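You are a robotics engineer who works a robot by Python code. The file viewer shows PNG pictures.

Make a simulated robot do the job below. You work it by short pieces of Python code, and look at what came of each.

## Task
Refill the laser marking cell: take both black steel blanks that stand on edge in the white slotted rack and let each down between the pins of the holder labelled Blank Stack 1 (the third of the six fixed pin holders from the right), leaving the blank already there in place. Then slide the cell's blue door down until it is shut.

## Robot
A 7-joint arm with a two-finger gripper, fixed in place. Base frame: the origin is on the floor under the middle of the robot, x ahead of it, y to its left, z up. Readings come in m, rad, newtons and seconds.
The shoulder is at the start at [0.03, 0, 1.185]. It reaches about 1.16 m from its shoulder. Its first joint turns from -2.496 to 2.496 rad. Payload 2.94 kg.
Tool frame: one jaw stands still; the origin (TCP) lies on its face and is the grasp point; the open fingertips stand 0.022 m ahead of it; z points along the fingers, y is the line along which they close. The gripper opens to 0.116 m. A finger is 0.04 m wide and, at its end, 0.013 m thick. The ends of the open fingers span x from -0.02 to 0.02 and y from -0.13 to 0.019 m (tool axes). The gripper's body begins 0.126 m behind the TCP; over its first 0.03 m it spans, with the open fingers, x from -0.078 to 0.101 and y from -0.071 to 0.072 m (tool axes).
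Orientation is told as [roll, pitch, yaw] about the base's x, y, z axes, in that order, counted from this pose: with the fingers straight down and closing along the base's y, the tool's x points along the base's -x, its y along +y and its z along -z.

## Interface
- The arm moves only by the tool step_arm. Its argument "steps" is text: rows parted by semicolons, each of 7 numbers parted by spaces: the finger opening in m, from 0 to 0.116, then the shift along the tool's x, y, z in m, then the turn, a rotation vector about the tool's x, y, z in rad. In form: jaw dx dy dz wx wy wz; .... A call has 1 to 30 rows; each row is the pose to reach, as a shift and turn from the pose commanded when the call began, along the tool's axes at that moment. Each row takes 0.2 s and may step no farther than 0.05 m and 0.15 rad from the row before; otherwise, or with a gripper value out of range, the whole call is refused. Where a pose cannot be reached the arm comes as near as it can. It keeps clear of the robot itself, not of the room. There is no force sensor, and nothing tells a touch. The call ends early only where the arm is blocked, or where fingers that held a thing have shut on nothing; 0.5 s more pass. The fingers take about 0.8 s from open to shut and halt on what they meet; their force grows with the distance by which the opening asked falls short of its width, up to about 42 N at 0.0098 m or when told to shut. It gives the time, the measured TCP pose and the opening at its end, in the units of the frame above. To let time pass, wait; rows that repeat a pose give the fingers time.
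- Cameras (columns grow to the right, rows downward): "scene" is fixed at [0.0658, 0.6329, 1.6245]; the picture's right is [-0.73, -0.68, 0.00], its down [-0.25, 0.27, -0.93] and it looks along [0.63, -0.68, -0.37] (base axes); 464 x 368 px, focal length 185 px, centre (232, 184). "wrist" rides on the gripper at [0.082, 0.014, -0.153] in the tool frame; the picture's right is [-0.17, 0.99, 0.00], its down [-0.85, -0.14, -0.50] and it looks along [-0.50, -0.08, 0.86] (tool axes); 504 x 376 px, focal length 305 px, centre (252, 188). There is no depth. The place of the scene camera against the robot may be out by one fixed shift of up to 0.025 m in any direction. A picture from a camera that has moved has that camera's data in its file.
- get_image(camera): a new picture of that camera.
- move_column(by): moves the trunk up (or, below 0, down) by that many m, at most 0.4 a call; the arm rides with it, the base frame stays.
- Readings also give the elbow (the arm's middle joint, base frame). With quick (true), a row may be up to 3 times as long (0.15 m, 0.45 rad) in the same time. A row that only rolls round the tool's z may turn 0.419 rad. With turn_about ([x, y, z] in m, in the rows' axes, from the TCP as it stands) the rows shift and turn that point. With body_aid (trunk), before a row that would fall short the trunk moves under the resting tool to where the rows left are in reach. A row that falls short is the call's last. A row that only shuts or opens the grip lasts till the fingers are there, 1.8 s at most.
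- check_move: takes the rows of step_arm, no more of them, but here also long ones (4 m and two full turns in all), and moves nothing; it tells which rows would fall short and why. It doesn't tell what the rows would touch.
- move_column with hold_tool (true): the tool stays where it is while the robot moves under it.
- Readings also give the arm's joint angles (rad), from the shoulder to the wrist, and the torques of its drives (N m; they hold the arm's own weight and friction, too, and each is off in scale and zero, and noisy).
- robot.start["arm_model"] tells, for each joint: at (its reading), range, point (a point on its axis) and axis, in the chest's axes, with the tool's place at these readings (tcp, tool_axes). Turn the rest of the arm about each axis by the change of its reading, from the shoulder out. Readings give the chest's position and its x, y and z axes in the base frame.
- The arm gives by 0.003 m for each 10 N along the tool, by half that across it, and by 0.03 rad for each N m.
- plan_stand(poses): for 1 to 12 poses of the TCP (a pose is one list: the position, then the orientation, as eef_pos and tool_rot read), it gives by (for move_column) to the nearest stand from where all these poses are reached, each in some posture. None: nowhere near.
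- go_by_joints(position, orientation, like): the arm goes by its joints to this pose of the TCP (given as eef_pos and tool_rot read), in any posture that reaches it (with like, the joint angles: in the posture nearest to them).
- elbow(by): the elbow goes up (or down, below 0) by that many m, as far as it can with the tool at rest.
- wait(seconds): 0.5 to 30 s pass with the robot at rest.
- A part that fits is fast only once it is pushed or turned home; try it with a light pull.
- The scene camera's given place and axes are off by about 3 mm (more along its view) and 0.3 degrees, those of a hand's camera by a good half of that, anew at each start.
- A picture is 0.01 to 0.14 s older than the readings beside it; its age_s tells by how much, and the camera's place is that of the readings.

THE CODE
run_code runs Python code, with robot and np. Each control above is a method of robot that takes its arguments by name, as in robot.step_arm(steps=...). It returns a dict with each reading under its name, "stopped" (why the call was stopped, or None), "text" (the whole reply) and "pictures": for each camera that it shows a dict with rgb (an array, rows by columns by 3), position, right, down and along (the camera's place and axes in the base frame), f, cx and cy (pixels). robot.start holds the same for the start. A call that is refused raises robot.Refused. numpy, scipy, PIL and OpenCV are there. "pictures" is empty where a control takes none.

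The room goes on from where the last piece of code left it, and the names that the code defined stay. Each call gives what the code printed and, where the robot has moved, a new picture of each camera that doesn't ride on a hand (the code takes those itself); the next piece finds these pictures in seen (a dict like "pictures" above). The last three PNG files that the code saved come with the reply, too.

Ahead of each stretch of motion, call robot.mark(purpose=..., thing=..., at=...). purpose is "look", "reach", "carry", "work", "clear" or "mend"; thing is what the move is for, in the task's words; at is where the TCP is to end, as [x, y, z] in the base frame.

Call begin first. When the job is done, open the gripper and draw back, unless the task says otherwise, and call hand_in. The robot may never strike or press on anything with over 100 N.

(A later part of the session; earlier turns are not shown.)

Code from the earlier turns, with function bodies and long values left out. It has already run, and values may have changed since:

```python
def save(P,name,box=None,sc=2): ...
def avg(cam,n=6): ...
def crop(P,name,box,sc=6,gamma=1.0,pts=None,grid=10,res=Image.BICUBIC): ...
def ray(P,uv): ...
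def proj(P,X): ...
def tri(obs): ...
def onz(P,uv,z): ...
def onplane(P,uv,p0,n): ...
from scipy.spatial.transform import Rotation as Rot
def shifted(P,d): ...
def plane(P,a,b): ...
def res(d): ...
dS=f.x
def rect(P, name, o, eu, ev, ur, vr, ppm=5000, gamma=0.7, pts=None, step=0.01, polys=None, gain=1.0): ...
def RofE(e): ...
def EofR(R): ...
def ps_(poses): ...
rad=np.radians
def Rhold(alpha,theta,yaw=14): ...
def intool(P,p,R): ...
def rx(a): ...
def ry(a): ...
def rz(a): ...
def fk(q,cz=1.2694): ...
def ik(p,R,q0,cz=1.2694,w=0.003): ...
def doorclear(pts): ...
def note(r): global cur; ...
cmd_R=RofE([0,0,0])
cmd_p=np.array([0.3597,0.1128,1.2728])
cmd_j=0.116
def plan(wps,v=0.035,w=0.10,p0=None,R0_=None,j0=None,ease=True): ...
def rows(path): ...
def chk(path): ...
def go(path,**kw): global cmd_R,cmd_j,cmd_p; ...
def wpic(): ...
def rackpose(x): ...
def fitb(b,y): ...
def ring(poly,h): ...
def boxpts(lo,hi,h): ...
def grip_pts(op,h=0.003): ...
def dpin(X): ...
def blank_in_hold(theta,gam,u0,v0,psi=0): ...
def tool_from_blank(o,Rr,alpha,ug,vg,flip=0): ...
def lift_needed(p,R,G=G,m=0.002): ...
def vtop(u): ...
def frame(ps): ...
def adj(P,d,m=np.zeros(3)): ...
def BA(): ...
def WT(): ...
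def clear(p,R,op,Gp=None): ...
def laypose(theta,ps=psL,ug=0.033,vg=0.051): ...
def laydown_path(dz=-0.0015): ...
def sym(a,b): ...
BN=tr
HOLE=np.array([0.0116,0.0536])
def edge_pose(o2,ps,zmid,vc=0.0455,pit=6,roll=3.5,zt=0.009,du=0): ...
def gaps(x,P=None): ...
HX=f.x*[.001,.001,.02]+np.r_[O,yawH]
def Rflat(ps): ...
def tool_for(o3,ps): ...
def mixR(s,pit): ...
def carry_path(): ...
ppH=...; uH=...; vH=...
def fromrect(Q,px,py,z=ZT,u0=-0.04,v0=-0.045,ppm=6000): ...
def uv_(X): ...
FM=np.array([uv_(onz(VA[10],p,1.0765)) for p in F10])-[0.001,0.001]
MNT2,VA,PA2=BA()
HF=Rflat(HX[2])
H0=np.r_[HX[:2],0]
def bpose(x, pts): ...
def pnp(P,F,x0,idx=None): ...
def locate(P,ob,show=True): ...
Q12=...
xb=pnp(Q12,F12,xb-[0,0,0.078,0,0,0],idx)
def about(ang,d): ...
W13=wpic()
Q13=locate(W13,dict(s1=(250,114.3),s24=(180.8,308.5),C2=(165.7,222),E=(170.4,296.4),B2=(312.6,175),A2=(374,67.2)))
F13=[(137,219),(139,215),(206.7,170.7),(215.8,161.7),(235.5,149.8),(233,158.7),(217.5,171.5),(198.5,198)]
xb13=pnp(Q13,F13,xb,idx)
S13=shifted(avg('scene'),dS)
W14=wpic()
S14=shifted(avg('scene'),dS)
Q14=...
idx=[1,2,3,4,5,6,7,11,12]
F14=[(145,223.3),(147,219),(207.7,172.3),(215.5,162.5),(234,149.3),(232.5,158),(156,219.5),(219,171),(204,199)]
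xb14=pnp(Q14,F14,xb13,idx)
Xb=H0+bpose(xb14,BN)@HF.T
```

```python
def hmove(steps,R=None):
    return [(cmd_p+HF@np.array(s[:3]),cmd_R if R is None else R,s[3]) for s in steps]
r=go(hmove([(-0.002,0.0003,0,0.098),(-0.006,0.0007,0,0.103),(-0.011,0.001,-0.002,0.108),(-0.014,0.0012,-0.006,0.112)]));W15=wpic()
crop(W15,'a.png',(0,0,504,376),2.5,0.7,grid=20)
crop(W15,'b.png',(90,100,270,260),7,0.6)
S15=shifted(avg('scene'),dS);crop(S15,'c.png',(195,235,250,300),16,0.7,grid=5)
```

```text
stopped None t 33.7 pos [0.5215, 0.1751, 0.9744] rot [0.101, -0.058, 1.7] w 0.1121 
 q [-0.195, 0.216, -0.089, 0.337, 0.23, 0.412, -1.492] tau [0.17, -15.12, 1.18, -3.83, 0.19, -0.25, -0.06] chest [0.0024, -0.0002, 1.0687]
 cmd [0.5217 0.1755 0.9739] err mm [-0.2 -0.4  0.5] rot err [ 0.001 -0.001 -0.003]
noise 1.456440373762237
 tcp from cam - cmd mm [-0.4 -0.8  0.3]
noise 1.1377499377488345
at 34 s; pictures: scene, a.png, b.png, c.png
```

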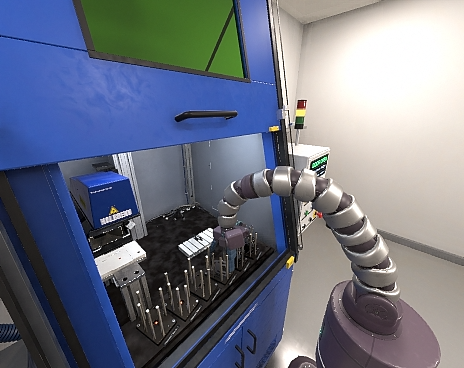

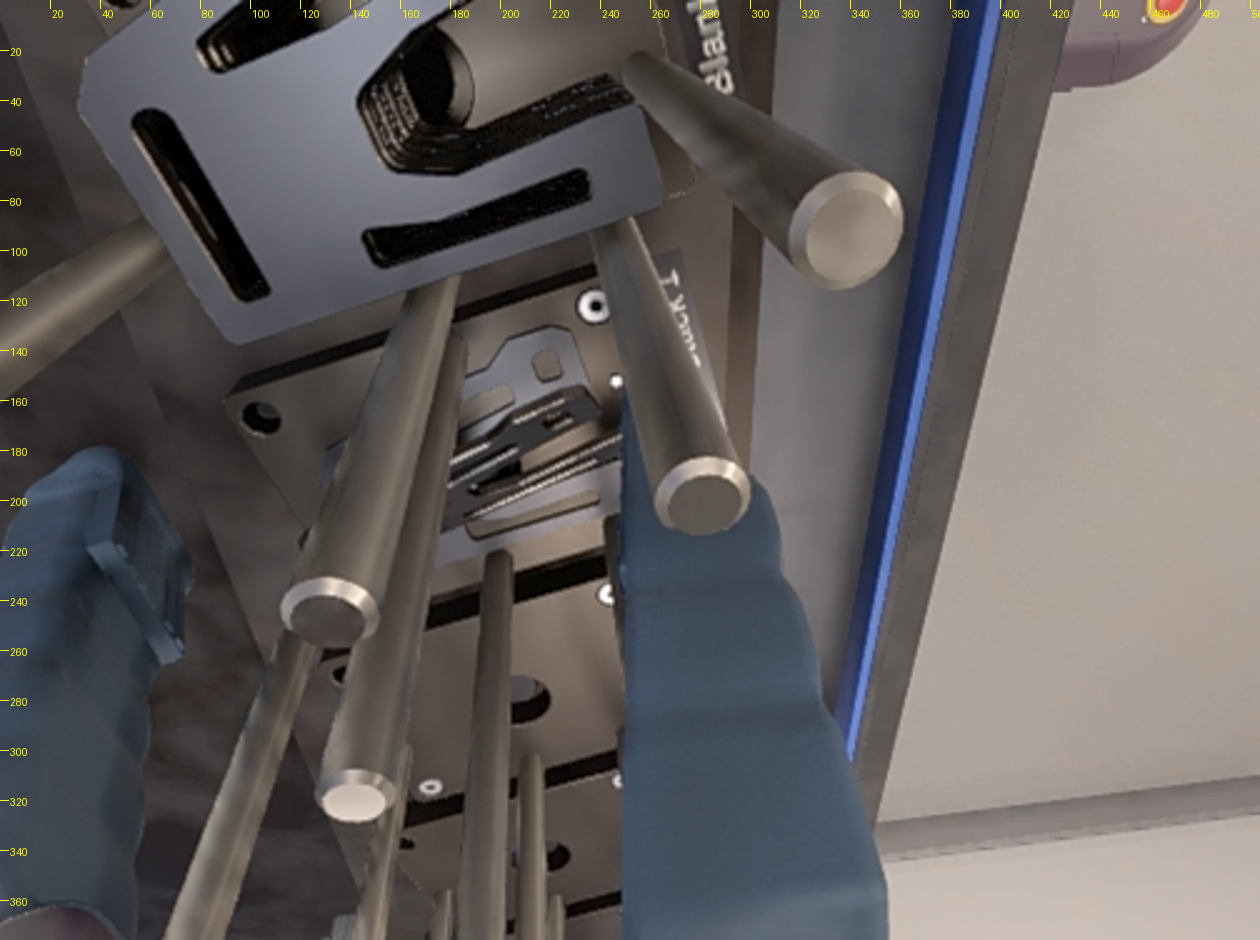

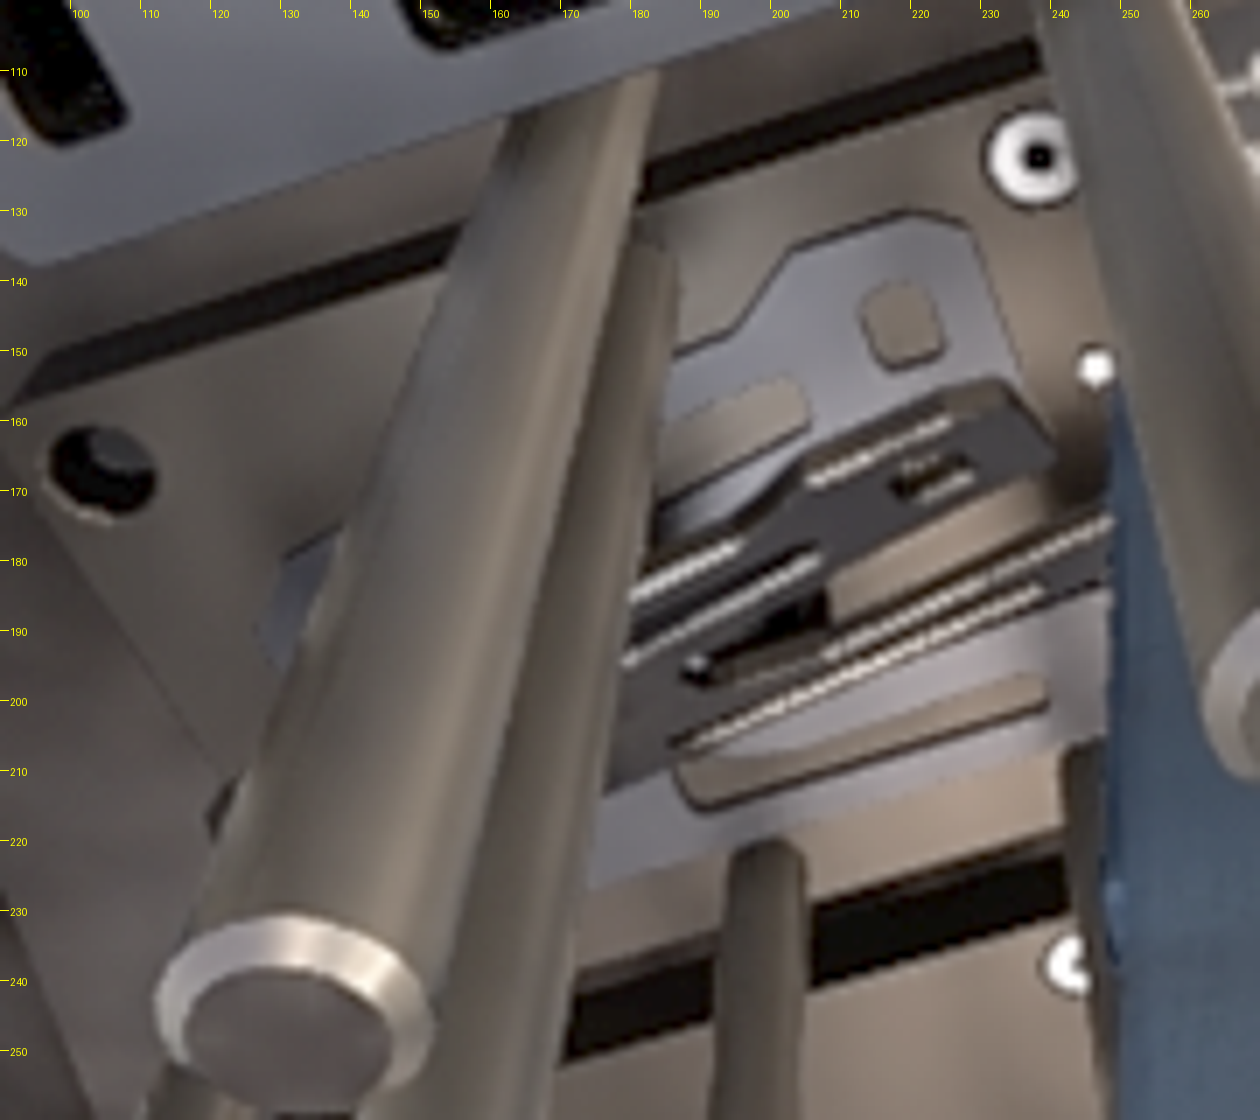

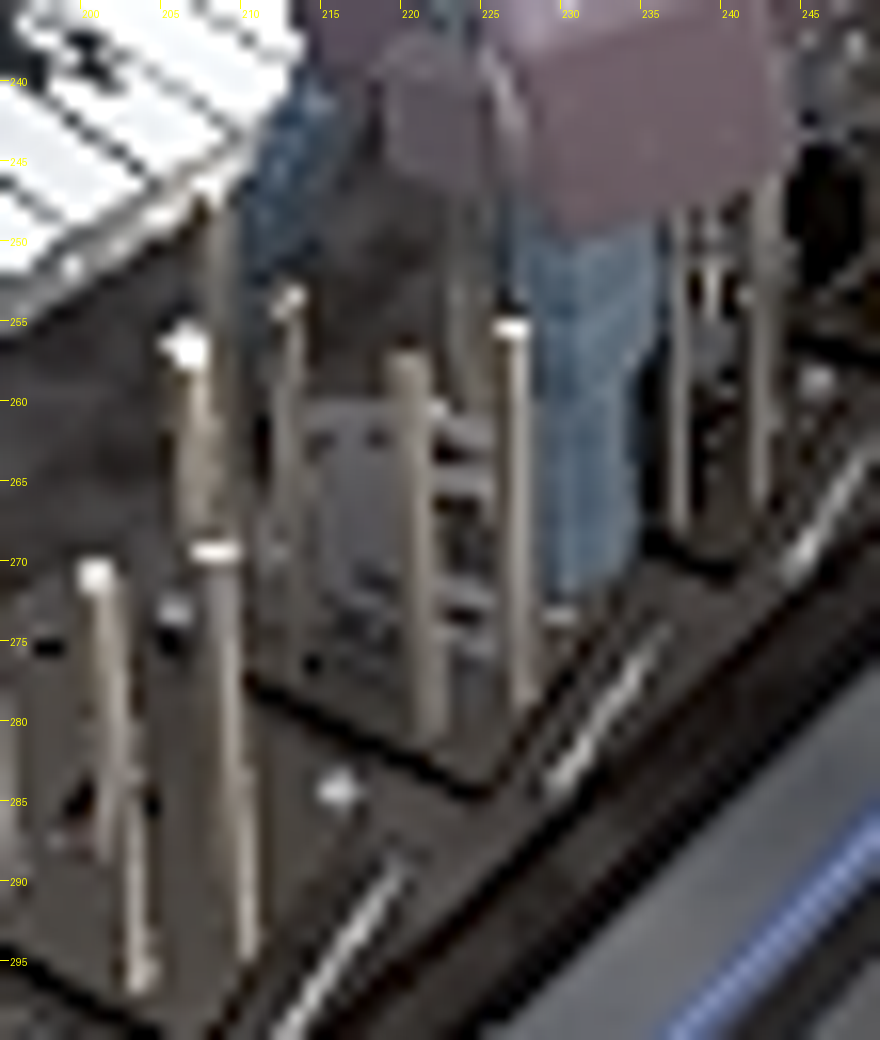

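```python
Q15=locate(W15,dict(s1=(238,122.3),dot=(246.5,152.3),s24=(172.2,314.8),C2=(131.2,248.6),E=(141.6,320.8),B2=(281.8,200.8),A2=(340.6,94.2)))
# more model features: lobe inner corner, narrow slot's right end, U-corner
FM=np.r_[FM[:13],[[0.0038,0.0433],[0.0120,0.0052],[0.0347,0.0158],[0.0035,0.0603]]]
idx=[3,4,5,6,11,12,13,14,15,16]
F15=[(195.7,178),(205.7,169.3),(226,160),(223.3,168.5),(207.3,179.7),(185.5,206.3),(240.5,165.5),(239,184.5),(207.5,193.8),(234,158.5)]
xb15=pnp(Q15,F15,xb14,idx);print(xb15,np.degrees(xb15[3:]));print(np.c_[BN,bpose(xb15,BN)][[0,2,3,4,7,8,9,11,12,20]])
Xb=H0+bpose(xb15,BN)@HF.T;print(((Xb-Q15['tcp'])@W15['R'])[[0,2,3,4,11,12,20]])
rect(Q15,'a.png',np.r_[HX[:2],0.9295],np.r_[uH,0],np.r_[vH,0],(-0.025,0.11),(-0.025,0.085),ppm=8000,polys=[BN,bpose(xb15,BN)],pts=ppH+[HOLE])
crop(W15,'c.png',(110,130,270,240),9,0.55,pts=proj(Q15,Xb))
crop(S15,'b.png',(195,235,250,300),16,0.7,grid=5,pts=proj(S15,Xb))
```

```text
cam corr [ 1.5  1.3 -1.7  0.5  0.4 -0. ] res [ 1.1  0.1  1.3  0.8 -0.   0.9 -0.2 -1.  -0.9 -0.6  0.3  0.3 -0.9  0.3] 
 tcp uv [-0.0035  0.0464] 0.9725 cmd uv [-0.0047  0.0467] 0.9739
rms 0.478585129295166
[-0.0041  0.0188  0.9279  0.7833 -0.1071 -0.0802] [44.8781 -6.138  -4.5944]
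[[ 0.      0.     -0.0041  0.0188  0.9279]
 [ 0.086   0.0018  0.0812  0.0105  0.9349]
 [ 0.0865  0.0413  0.083   0.0383  0.9629]
 [ 0.0852  0.0453  0.0819  0.0413  0.9656]
 [ 0.0497  0.0563  0.047   0.053   0.971 ]
 [ 0.0267  0.0588  0.0243  0.0574  0.9713]
 [ 0.0192  0.0643  0.017   0.0621  0.9747]
 [ 0.0019  0.0608 -0.0002  0.0615  0.971 ]
 [ 0.0019  0.0448 -0.0008  0.0502  0.9597]
 [ 0.      0.0183 -0.0035  0.0317  0.9408]]
[[-0.0247 -0.0009  0.0463]
 [-0.0434 -0.0836  0.032 ]
 [-0.0177 -0.0856  0.0021]
 [-0.0147 -0.0846 -0.0007]
 [ 0.0147 -0.0051  0.0001]
 [ 0.0042 -0.0045  0.0122]
 [-0.0127 -0.0016  0.0325]]
at 34 s; pictures: a.png, c.png, b.png
```

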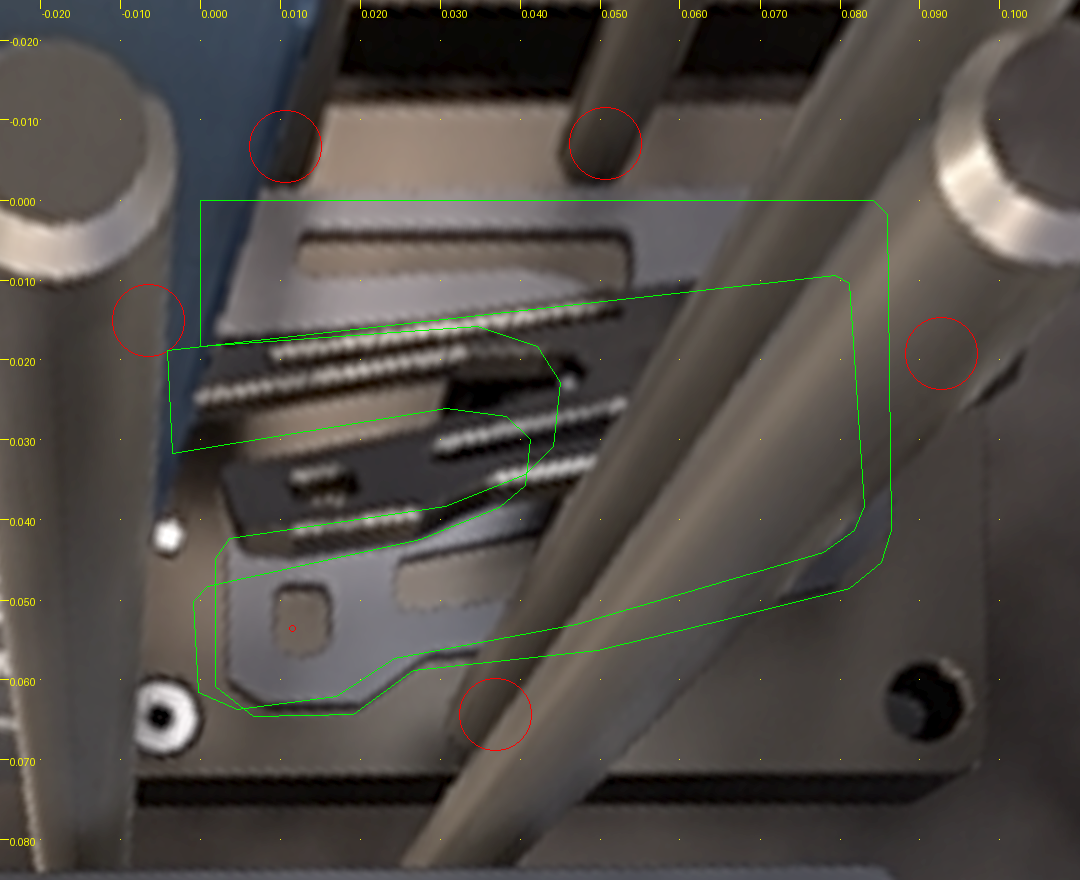

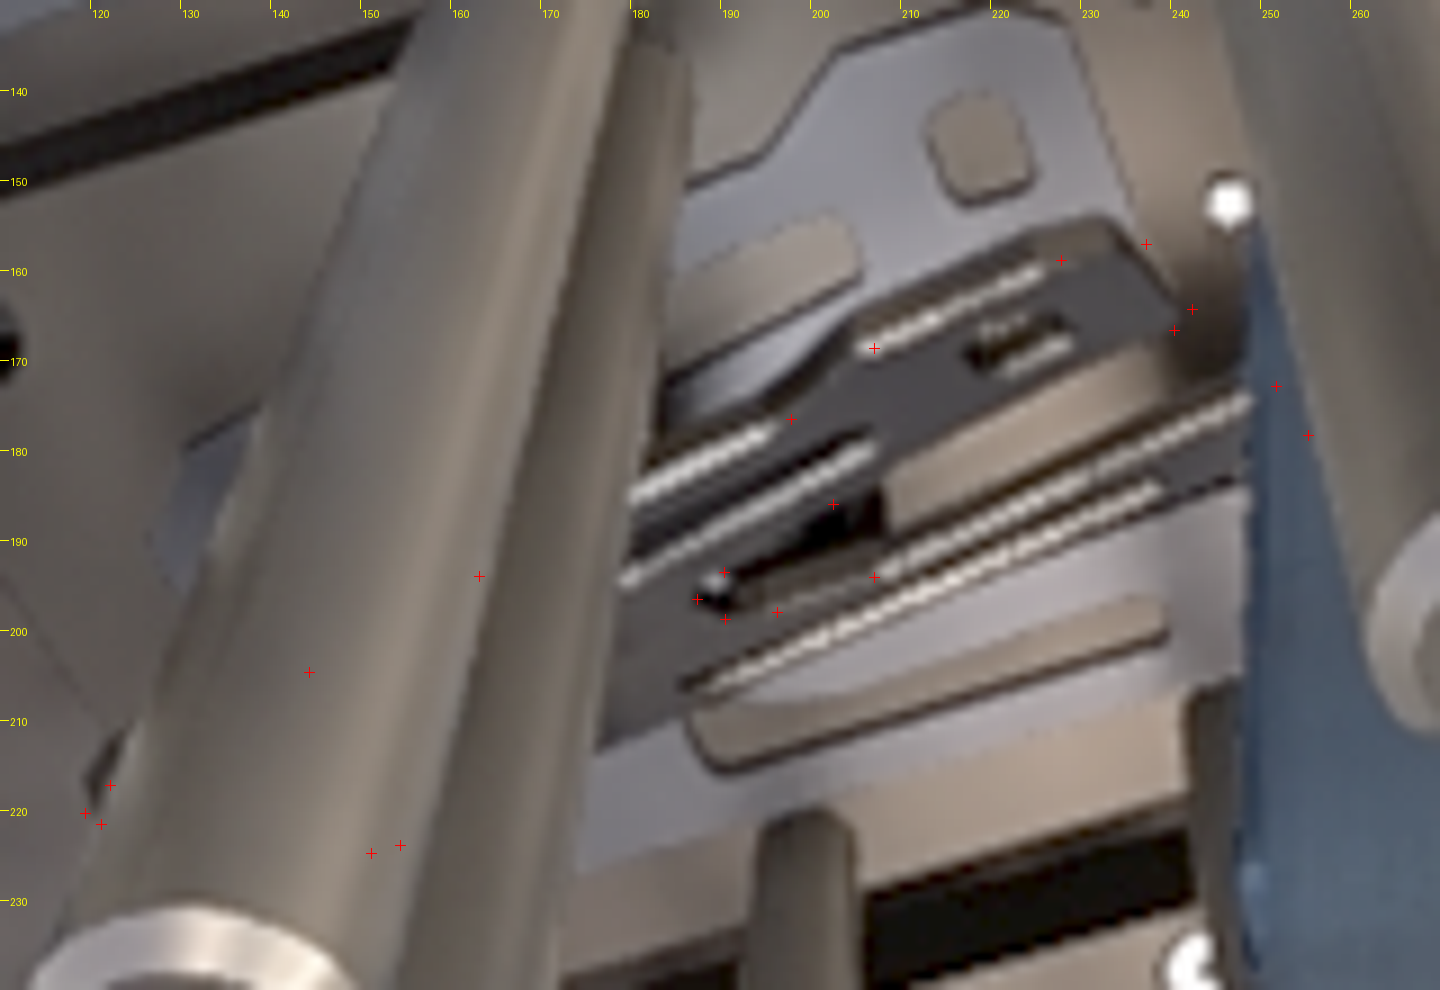

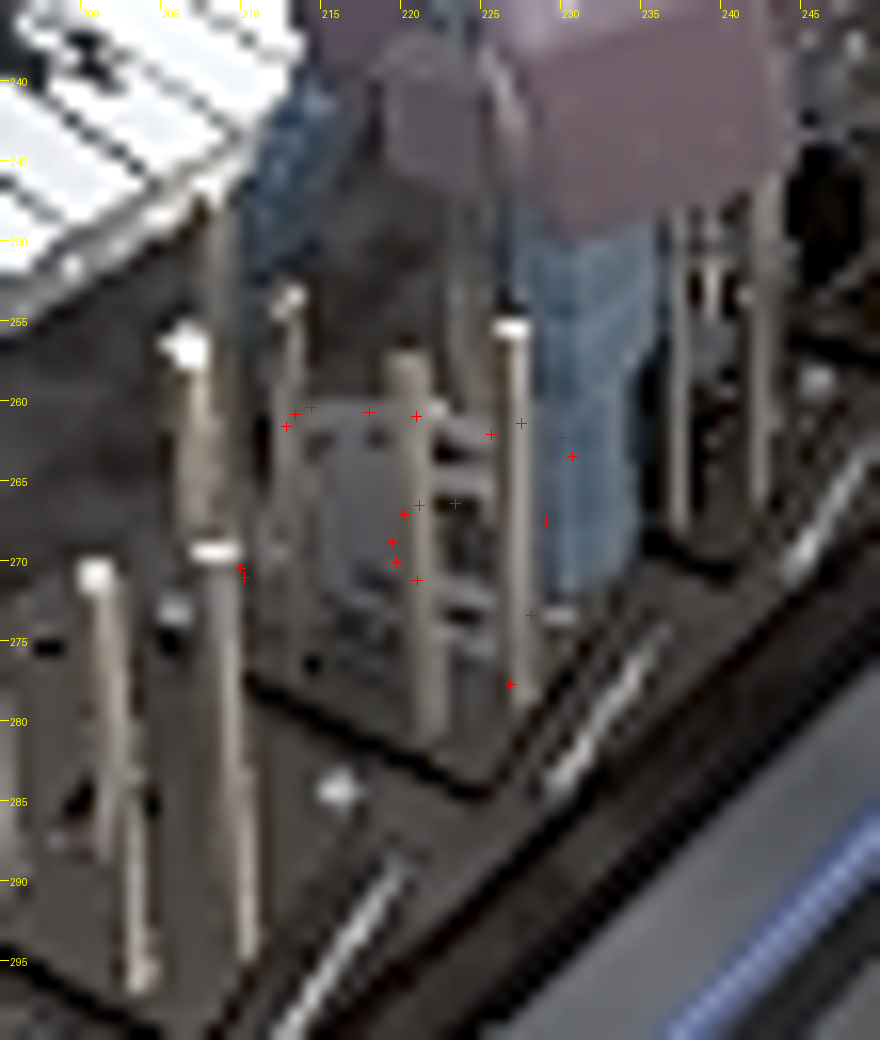

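```python
b15=np.array([0.0008,0.0008,-0.0017])
p0=cmd_p.copy();Rs=cmd_R.copy()
path=[(p0+HF@np.array(d),rz(rad(a))@Rs,j) for d,a,j in (((-0.0015,0,-0.002),2,0.108),((-0.002,0,-0.007),4.5,0.104),((-0.002,0,-0.012),5.5,0.101),((-0.002,0,-0.0155),5.5,0.098))]
print(np.array([clear(p+b15,R,j+0.003) for p,R,j in path]))
r=go(path);W16=wpic()
crop(W16,'a.png',(0,0,504,376),2.5,0.7,grid=20)
crop(W16,'b.png',(90,120,270,280),7,0.6)
```

```text
[[0.0074 0.1144 0.0627 0.9473]
 [0.0069 0.1178 0.0628 0.9418]
 [0.0053 0.1201 0.063  0.9359]
 [0.0053 0.1226 0.063  0.9316]]
stopped None t 34.8 pos [0.5176, 0.1755, 0.9617] rot [0.105, -0.057, 1.799] w 0.098 
 q [-0.213, 0.222, -0.084, 0.344, 0.209, 0.401, -1.576] tau [0.16, -15.25, 1.27, -4.35, 0.12, 0.04, -0.09] chest [0.0024, -0.0002, 1.0687]
 cmd [0.5198 0.175  0.9584] err mm [-2.2  0.5  3.3] rot err [-0.001  0.003  0.   ]
noise 1.1426126914806327
 tcp from cam - cmd mm [-1.   0.1  2. ]
at 35 s; pictures: scene, a.png, b.png
```

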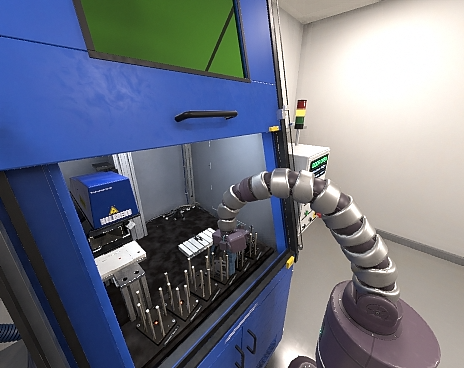

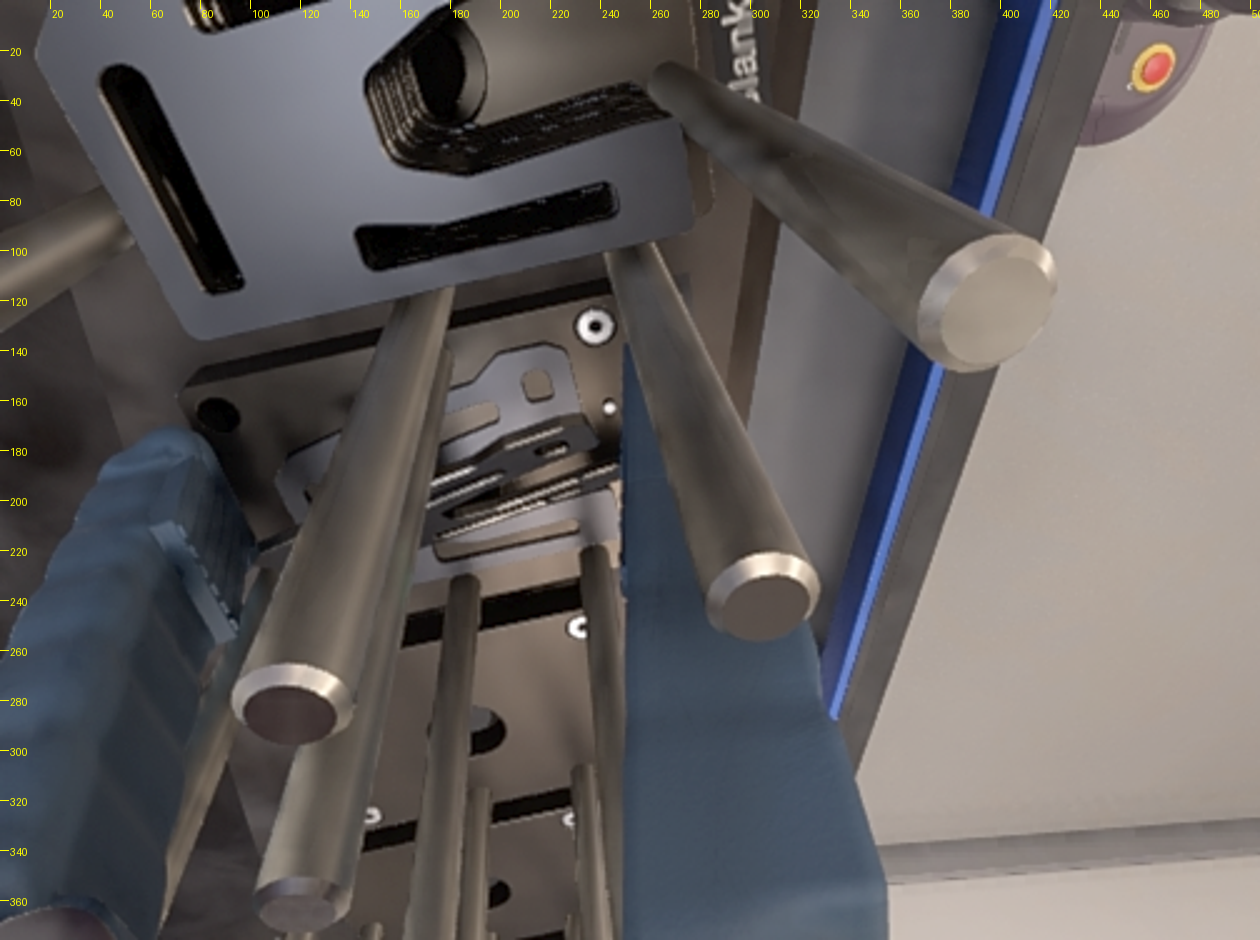

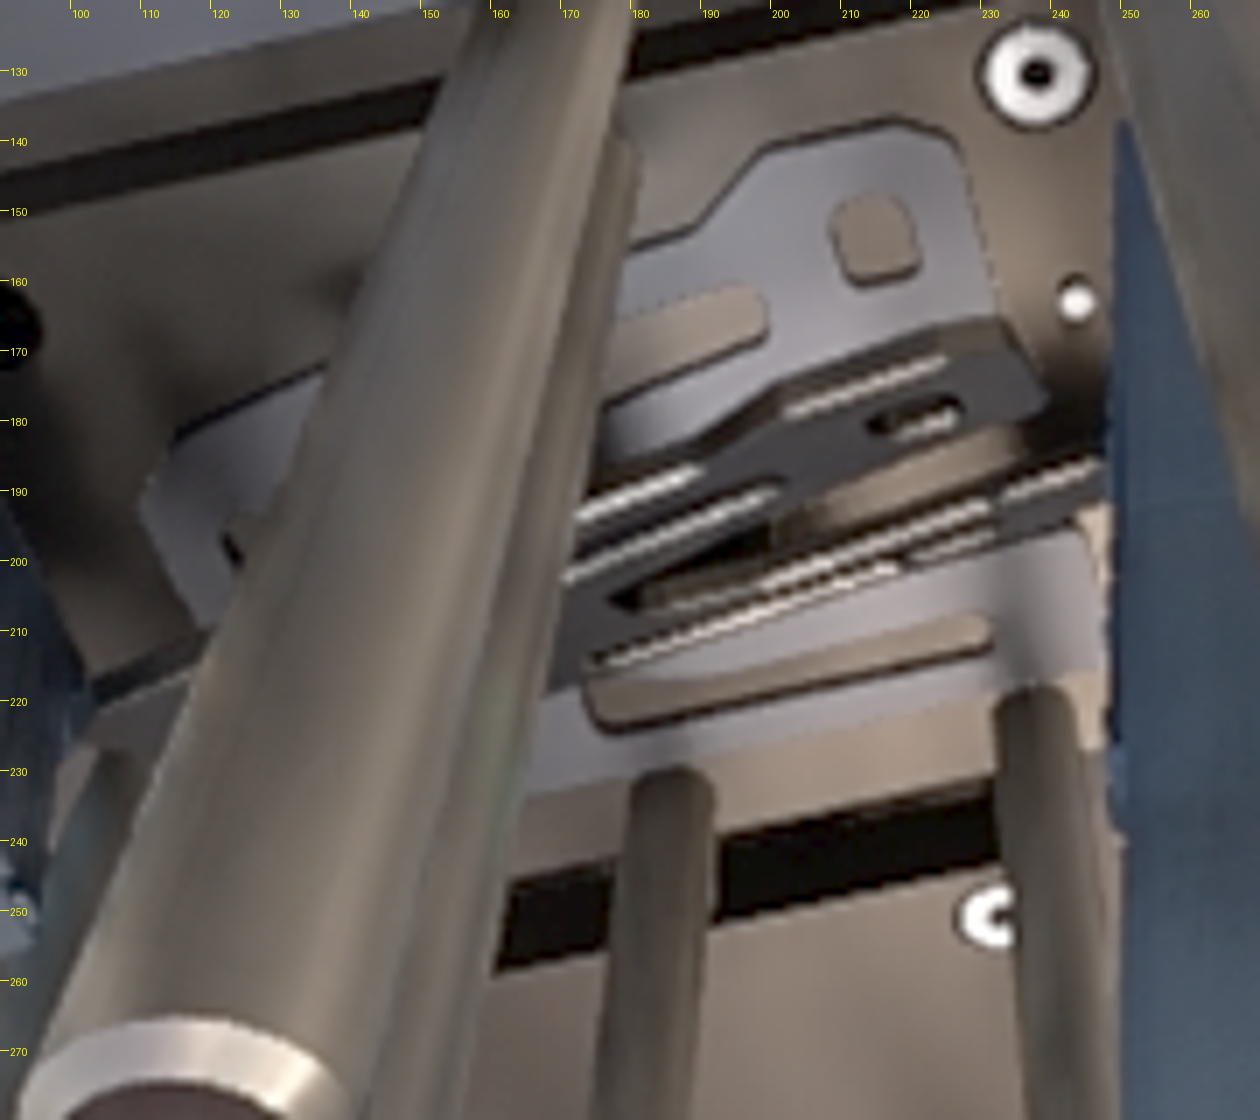

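```python
Q16=locate(W16,dict(s1=(238,130.6),dot=(243.7,163),s24=(148.6,326),C2=(116,286.4),E=(120,364.4),B2=(305.2,244),A2=(398.8,126)))
idx=[1,3,4,5,6,11,12,13,14,15,16]
F16=[(101,225),(190.5,187),(202,179),(225,171.3),(221,179.7),(201.5,190),(173.5,214.3),(239.5,177.5),(232,196.5),(198.7,203.8),(234,170.3)]
xb16=pnp(Q16,F16,xb15,idx);print(xb16,np.degrees(xb16[3:]));print(np.c_[BN,bpose(xb16,BN)][[0,2,3,4,7,8,9,11,12,20]])
Xb=H0+bpose(xb16,BN)@HF.T;print(((Xb-Q16['tcp'])@W16['R'])[[0,2,3,4,11,12,20]])
print('lower blank hole',uv_(tri([(Q16,(214.8,154.2)),(Q15,(218.8,146.4)),(Q12,(230.6,133.2)),(VA[2],(154.2,37.3))])[0]),tri([(Q16,(214.8,154.2)),(Q15,(218.8,146.4)),(Q12,(230.6,133.2)),(VA[2],(154.2,37.3))]))
```

```text
cam corr [ 0.7  0.5 -3.   1.   0.3 -0.3] res [ 1.6  0.3  2.4  0.9 -1.8  1.7  0.4 -0.9 -1.   0.3  0.9 -1.3 -1.9  0.1] 
 tcp uv [-0.0068  0.0461] 0.9574 cmd uv [-0.0067  0.0467] 0.9584
rms 0.6757740358043276
[-0.0038  0.0179  0.9276  0.7723 -0.1007 -0.0642] [44.248  -5.7671 -3.6781]
[[ 0.      0.     -0.0038  0.0179  0.9276]
 [ 0.086   0.0018  0.0817  0.0111  0.9346]
 [ 0.0865  0.0413  0.083   0.0393  0.9622]
 [ 0.0852  0.0453  0.0818  0.0422  0.965 ]
 [ 0.0497  0.0563  0.0468  0.0535  0.9703]
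 [ 0.0267  0.0588  0.024   0.0574  0.9705]
 [ 0.0192  0.0643  0.0166  0.0621  0.9738]
 [ 0.0019  0.0608 -0.0006  0.0612  0.9702]
 [ 0.0019  0.0448 -0.0009  0.0498  0.959 ]
 [ 0.      0.0183 -0.0034  0.031   0.9404]]
[[-0.0265 -0.0058  0.031 ]
 [-0.0353 -0.0899  0.0156]
 [-0.0088 -0.0887 -0.0137]
 [-0.0059 -0.0873 -0.0164]
 [ 0.0142 -0.005  -0.0142]
 [ 0.0035 -0.0057 -0.0024]
 [-0.0141 -0.005   0.0175]]
lower blank hole [0.0127 0.0533] (array([0.5402, 0.1734, 0.9301]), [array([ 0.4, -0.3]), array([-0.2, -0.4]), array([0.3, 0.5]), array([0.2, 0.3])])
at 35 s; pictures: none, as the robot has not moved
```

```python
r=go(hmove([(0.004,0,0,0.095),(0.007,0,0,0.091),(0.0075,0,0,0.079)]));W17=wpic()
crop(W17,'a.png',(0,0,504,376),2.5,0.7,grid=20)
crop(W17,'b.png',(90,120,270,280),7,0.6)
```

```text
stopped None t 35.9 pos [0.5256, 0.1772, 0.9623] rot [0.109, -0.059, 1.798] w 0.0862 
 q [-0.208, 0.23, -0.082, 0.33, 0.206, 0.412, -1.571] tau [1.1, -7.82, 0.83, 0.36, -0.15, -0.48, -0.02] chest [0.002, -0.0004, 1.0688]
 cmd [0.5271 0.1769 0.9584] err mm [-1.5  0.3  3.9] rot err [ 0.     0.007 -0.001]
noise 2.64250259837254
 tcp from cam - cmd mm [-1.4 -0.7  1.7]
at 36 s; pictures: scene, a.png, b.png
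```

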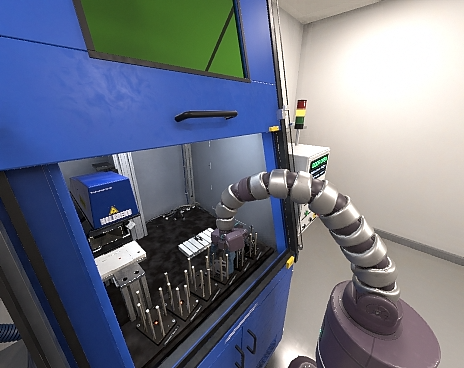

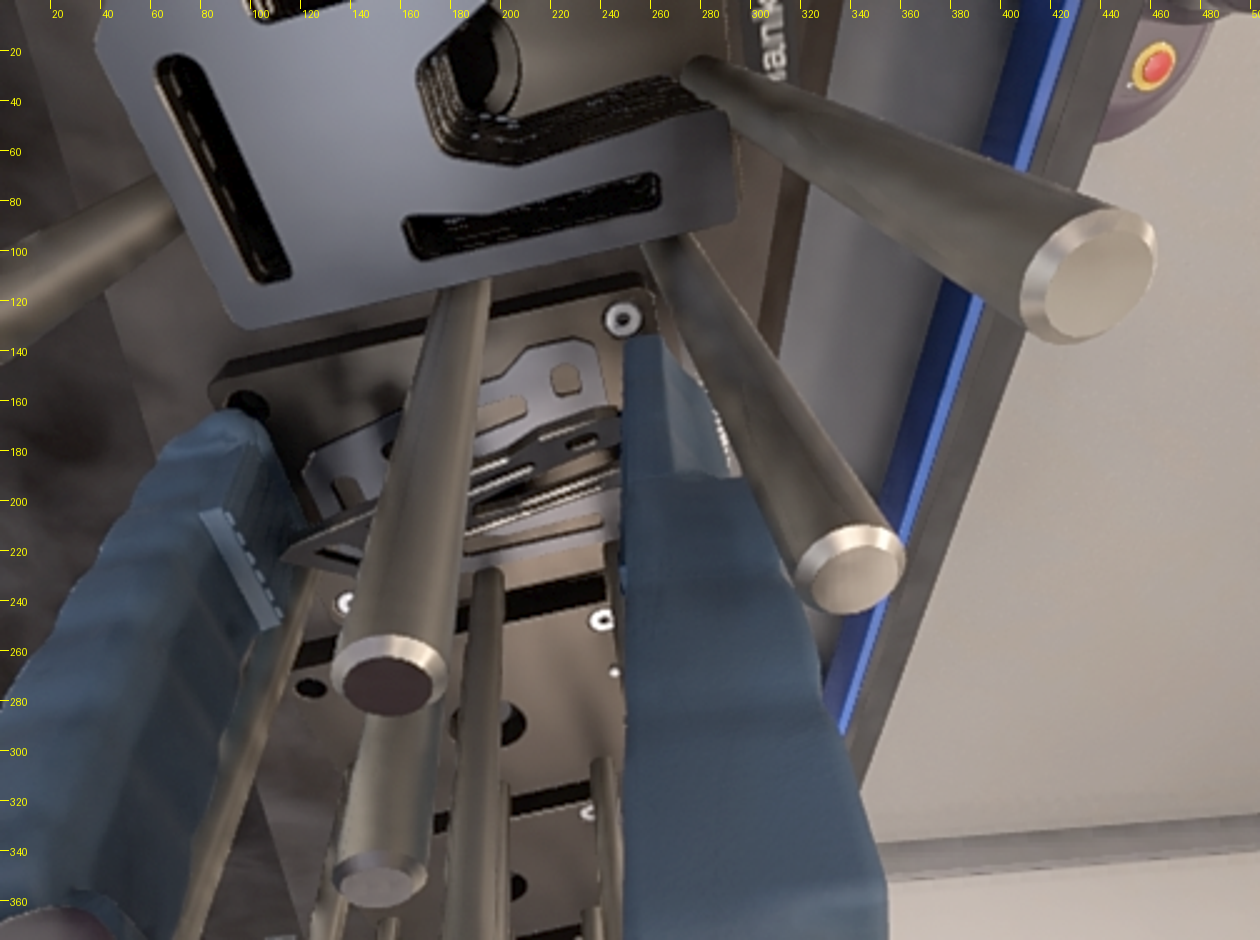

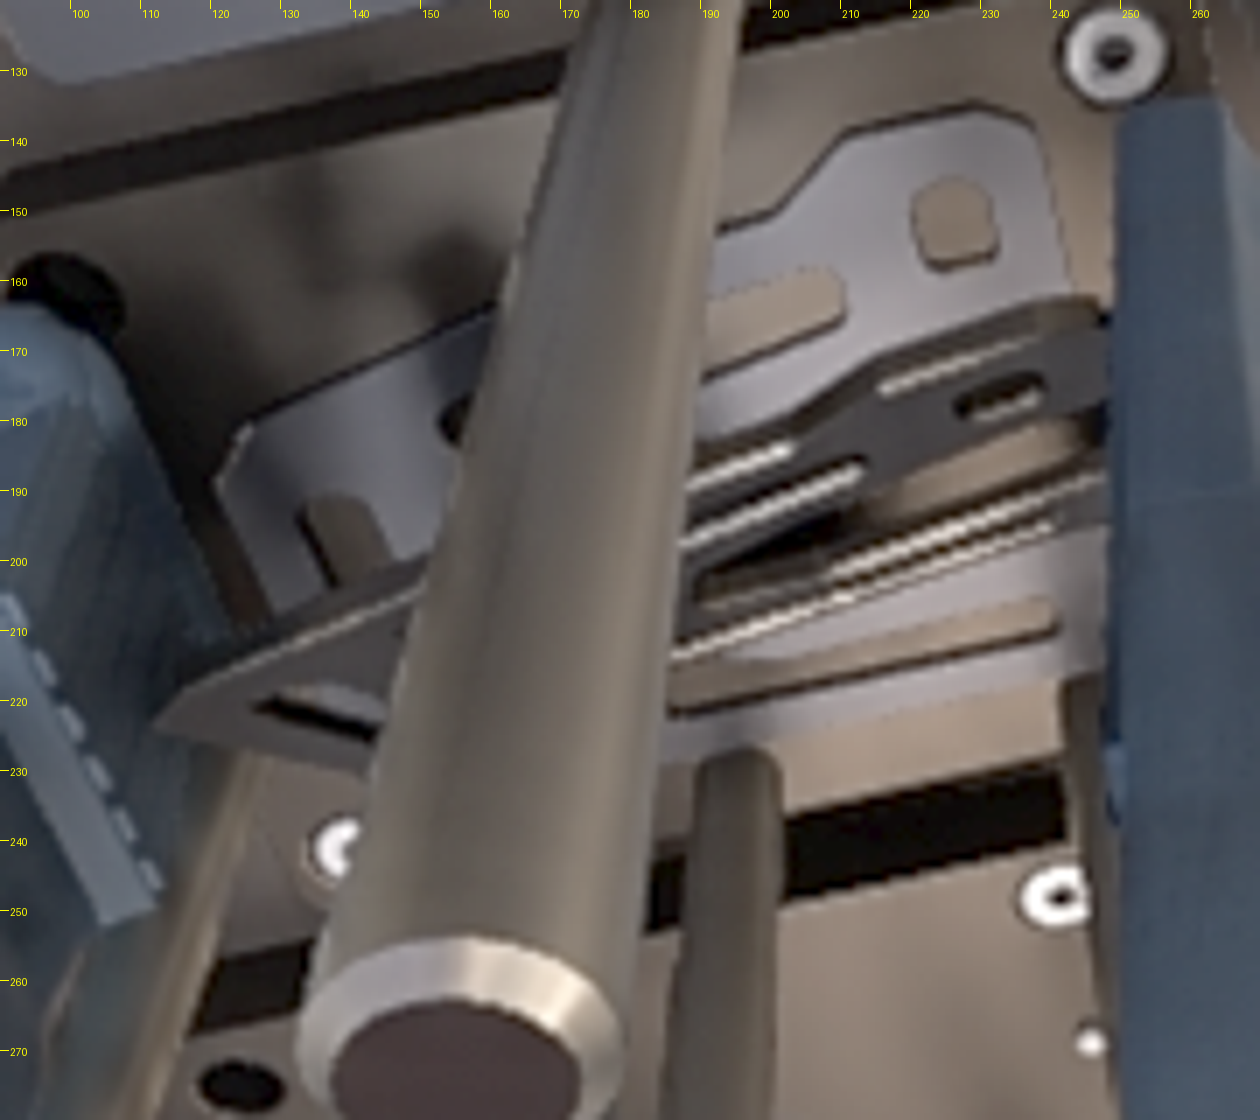

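```python
Q17=locate(W17,dict(s1=(249.1,127.7),s14=(241.4,248),C2=(155,274.8),E=(151.5,354.4),B2=(341.2,233),A2=(440.4,114)))
idx=[1,2,3,4,5,6,7,11,14,15]
F17=[(112,224),(116.5,218.5),(203.5,184),(215.5,175.7),(238.5,167.7),(233.3,176.7),(126,221),(213.7,187),(241,194.7),(208.5,201.7)]
xb17=pnp(Q17,F17,xb16,idx);print(xb17,np.degrees(xb17[3:]));print(np.c_[BN,bpose(xb17,BN)][[0,2,3,4,7,8,9,11,12,20]])
Xb=H0+bpose(xb17,BN)@HF.T;print(((Xb-Q17['tcp'])@W17['R'])[[0,2,3,4,11,12,20]])
print(uv_(onz(Q17,(226.3,151.8),0.9301)))
Gc=grip_pts(0.089)
for d in ((0,0,0),(0.004,-0.002,0.005),(0.004,-0.004,0.005),(0.004,-0.006,0.005)):
  for a in (0,2,4):
    print(d,a,clear(Q17['tcp']+HF@np.array(d),rz(rad(-a))@cmd_R,0,Gc)[0])
```

```text
cam corr [ 1.3  1.4 -1.4  0.4  0.6  0.2] res [ 1.6 -0.1  1.9  1.3 -0.  -0.6 -1.8  0.3  0.9 -1.4 -1.2  0.9] 
 tcp uv [0.0009 0.0461] 0.9587 cmd uv [0.0008 0.0467] 0.9584
rms 0.5910400299883646
[-0.0024  0.0165  0.9272  0.7595 -0.1138 -0.0553] [43.5151 -6.5201 -3.1673]
[[ 0.      0.     -0.0024  0.0165  0.9272]
 [ 0.086   0.0018  0.083   0.01    0.9355]
 [ 0.0865  0.0413  0.0838  0.0385  0.9628]
 [ 0.0852  0.0453  0.0826  0.0415  0.9655]
 [ 0.0497  0.0563  0.0474  0.0527  0.9701]
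 [ 0.0267  0.0588  0.0246  0.0566  0.9699]
 [ 0.0192  0.0643  0.0172  0.0613  0.9731]
 [ 0.0019  0.0608  0.      0.0603  0.9692]
 [ 0.0019  0.0448 -0.0001  0.0488  0.9582]
 [ 0.      0.0183 -0.0022  0.0297  0.9398]]
[[-0.0276  0.0003  0.0334]
 [-0.0363 -0.0836  0.0163]
 [-0.0094 -0.0819 -0.0126]
 [-0.0065 -0.0804 -0.0152]
 [ 0.0136  0.0018 -0.0113]
 [ 0.0027  0.0009  0.0004]
 [-0.0151  0.0013  0.0201]]
[0.0128 0.0525]
(0, 0, 0) 0 0.004961248248651671
(0, 0, 0) 2 0.0070831363604435755
(0, 0, 0) 4 0.0067987298388494455
(0.004, -0.002, 0.005) 0 0.0029294428198664395
(0.004, -0.002, 0.005) 2 0.00514591917015643
(0.004, -0.002, 0.005) 4 0.005000858371588981
(0.004, -0.004, 0.005) 0 0.0009616126740367662
(0.004, -0.004, 0.005) 2 0.0030856131813071994
(0.004, -0.004, 0.005) 4 0.0029675351017737677
(0.004, -0.006, 0.005) 0 0.0
(0.004, -0.006, 0.005) 2 0.0010262372402613969
(0.004, -0.006, 0.005) 4 0.000955442346451312
at 36 s; pictures: none, as the robot has not moved
```

```python
bb=Q17['tcp']-cmd_p;bb[2]=-0.0015;piv=H0+HF@np.array([0.0015,0.060,0.969])
def step17(lift,s):
    Rz=rz(rad(-3*s));p=piv+Rz@(cmd_p+bb-piv)-bb+HF@np.array([0.0006*s,-0.0035*s,lift])
    return p,Rot.from_rotvec(np.r_[uH,0]*rad(3*s)).as_matrix()@Rz@cmd_R,cmd_j
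path=[step17(0.003,0),step17(0.006,0.1),step17(0.007,0.5),step17(0.007,0.85),step17(0.0065,1)]
path=[(p+HF@np.array([du,0,0]),R,j) for (p,R,j),du in zip(path,(0.0006,0.0012,0.001,0.0003,0))]
print([clear(p+bb,R,0,Gc)[0].round(4) for p,R,j in path])
Xt=(Xb-Q17['tcp'])@W17['R'];Xn=path[-1][0]+bb+Xt@path[-1][1].T;print(np.c_[uv_(Xn),Xn[:,2]][[0,2,3,8,11,20]])
r=go(path);W18=wpic()
crop(W18,'a.png',(0,0,504,376),2.5,0.7,grid=20)
crop(W18,'b.png',(90,120,270,280),7,0.6,pts=F17)
```

```text
[np.float64(0.005), np.float64(0.0051), np.float64(0.0052), np.float64(0.0033), np.float64(0.0028)]
[[0.0007 0.0113 0.9334]
 [0.0862 0.0097 0.9424]
 [0.0854 0.0395 0.9683]
 [0.0253 0.0549 0.9742]
 [0.0005 0.0573 0.9732]
 [0.0001 0.0252 0.9453]]
stopped None t 37.1 pos [0.5262, 0.1796, 0.9662] rot [0.107, -0.103, 1.751] w 0.0857 
 q [-0.209, 0.227, -0.059, 0.332, 0.218, 0.41, -1.56] tau [0.74, -16.09, 0.03, -6.05, 0.34, 0.38, -0.06] chest [0.0024, -0.0001, 1.0687]
 cmd [0.5275 0.1806 0.9649] err mm [-1.3 -1.   1.3] rot err [-0.006  0.     0.005]
noise 2.3091903241320115
 tcp from cam - cmd mm [-1.1 -0.5 -0.7]
at 37 s; pictures: scene, a.png, b.png
```

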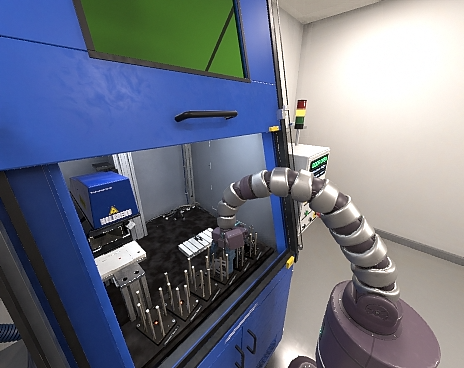

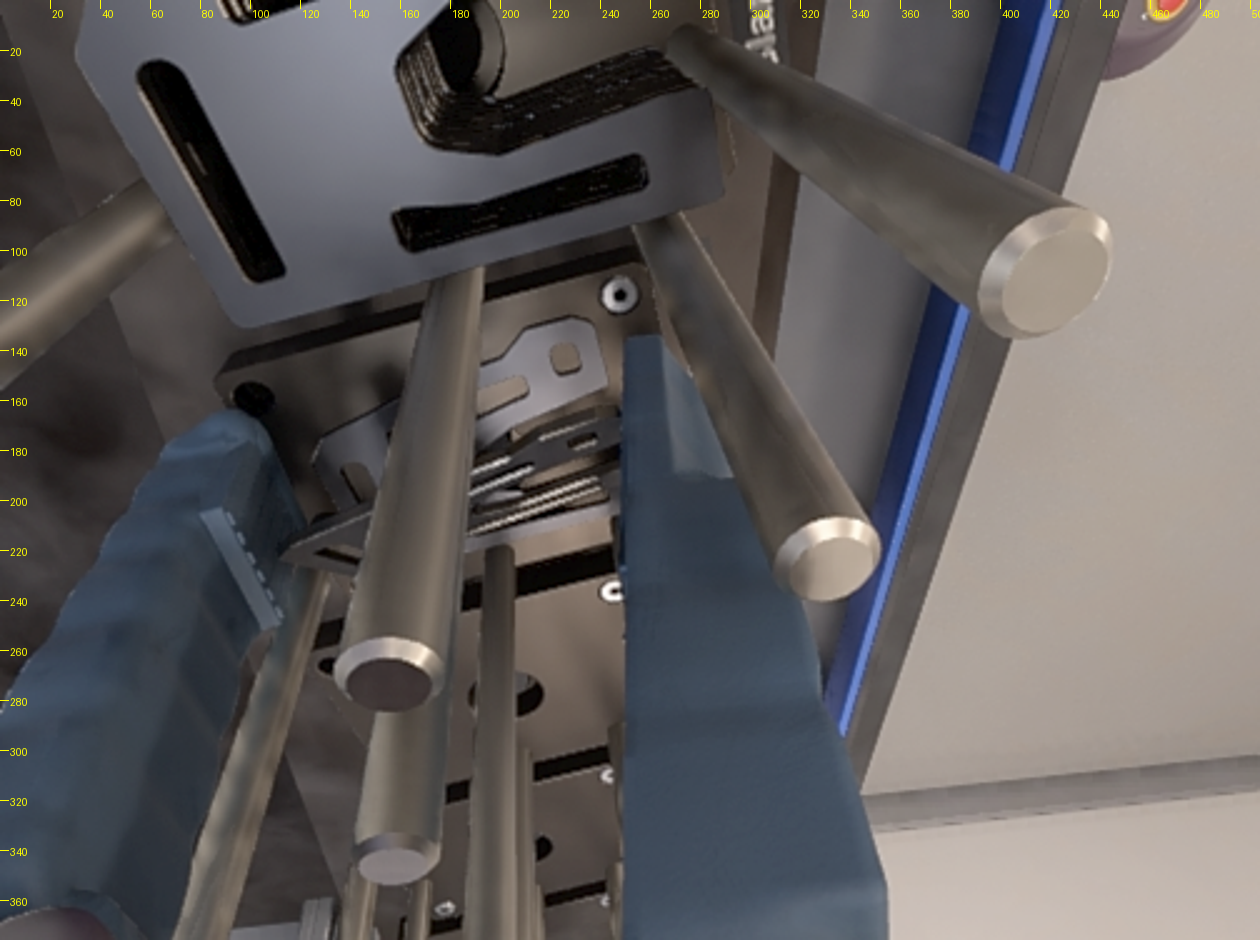

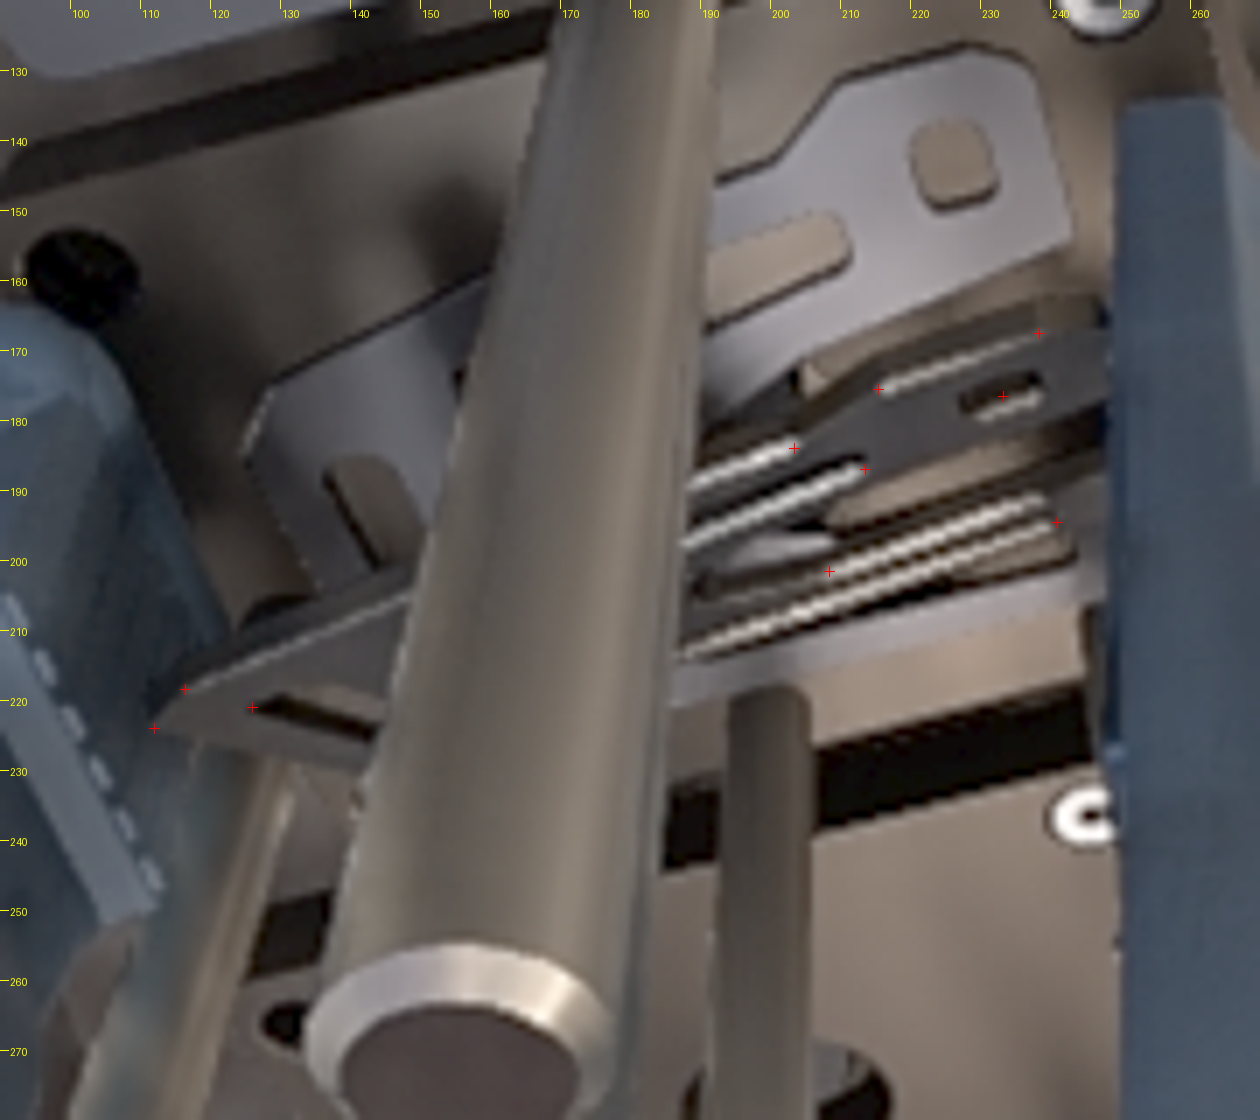

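```python
Q18=locate(W18,dict(s1=(247.8,118.2),s14=(245.8,236.4),s24=(178.4,363.6),C2=(155.5,274),E=(158.8,346),B2=(332.4,227.4),A2=(422.6,112)))
Xn=Q18['tcp']+Xt@W18['R'].T;un=np.c_[uv_(Xn),Xn[:,2]];print(un[[0,2,3,8,11,20]])
if un[0,1]<0.0135 and un[0,0]>-0.0015:
    r=go(hmove([(-0.001,0,-0.001,0.092),(-0.004,0.001,-0.001,0.099)]));W19=wpic()
    crop(W19,'a.png',(0,0,504,376),2.5,0.7,grid=20)
    crop(W19,'b.png',(90,100,270,260),7,0.6)
```

```text
cam corr [  1.3   2.3  -2.3 -28.4   4.9  -9.8] res [   1.9   13.4    6.1   18.9  -27.8 -105.    -0.2   10.    -1.6   17.8    5.7    5.2    5.2    1. ] 
 tcp uv [0.0027 0.0415] 0.9619 cmd uv [0.0021 0.0432] 0.9649
[[0.001  0.0104 0.9317]
 [0.0865 0.0083 0.9406]
 [0.0859 0.0381 0.9666]
 [0.0259 0.0537 0.9728]
 [0.0011 0.0562 0.9719]
 [0.0004 0.0242 0.9438]]
stopped None t 38.0 pos [0.5232, 0.1789, 0.9655] rot [0.108, -0.107, 1.751] w 0.0989 
 q [-0.211, 0.225, -0.058, 0.337, 0.218, 0.407, -1.564] tau [0.56, -14.42, 0.78, -3.3, 0.19, 0.1, -0.04] chest [0.0024, -0.0002, 1.0687]
 cmd [0.5239 0.1786 0.9639] err mm [-0.7  0.3  1.6] rot err [-0.003  0.002  0.005]
noise 1.2294072407688292
 tcp from cam - cmd mm [-0.8 -0.1  0.2]
at 38 s; pictures: scene, a.png, b.png
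```

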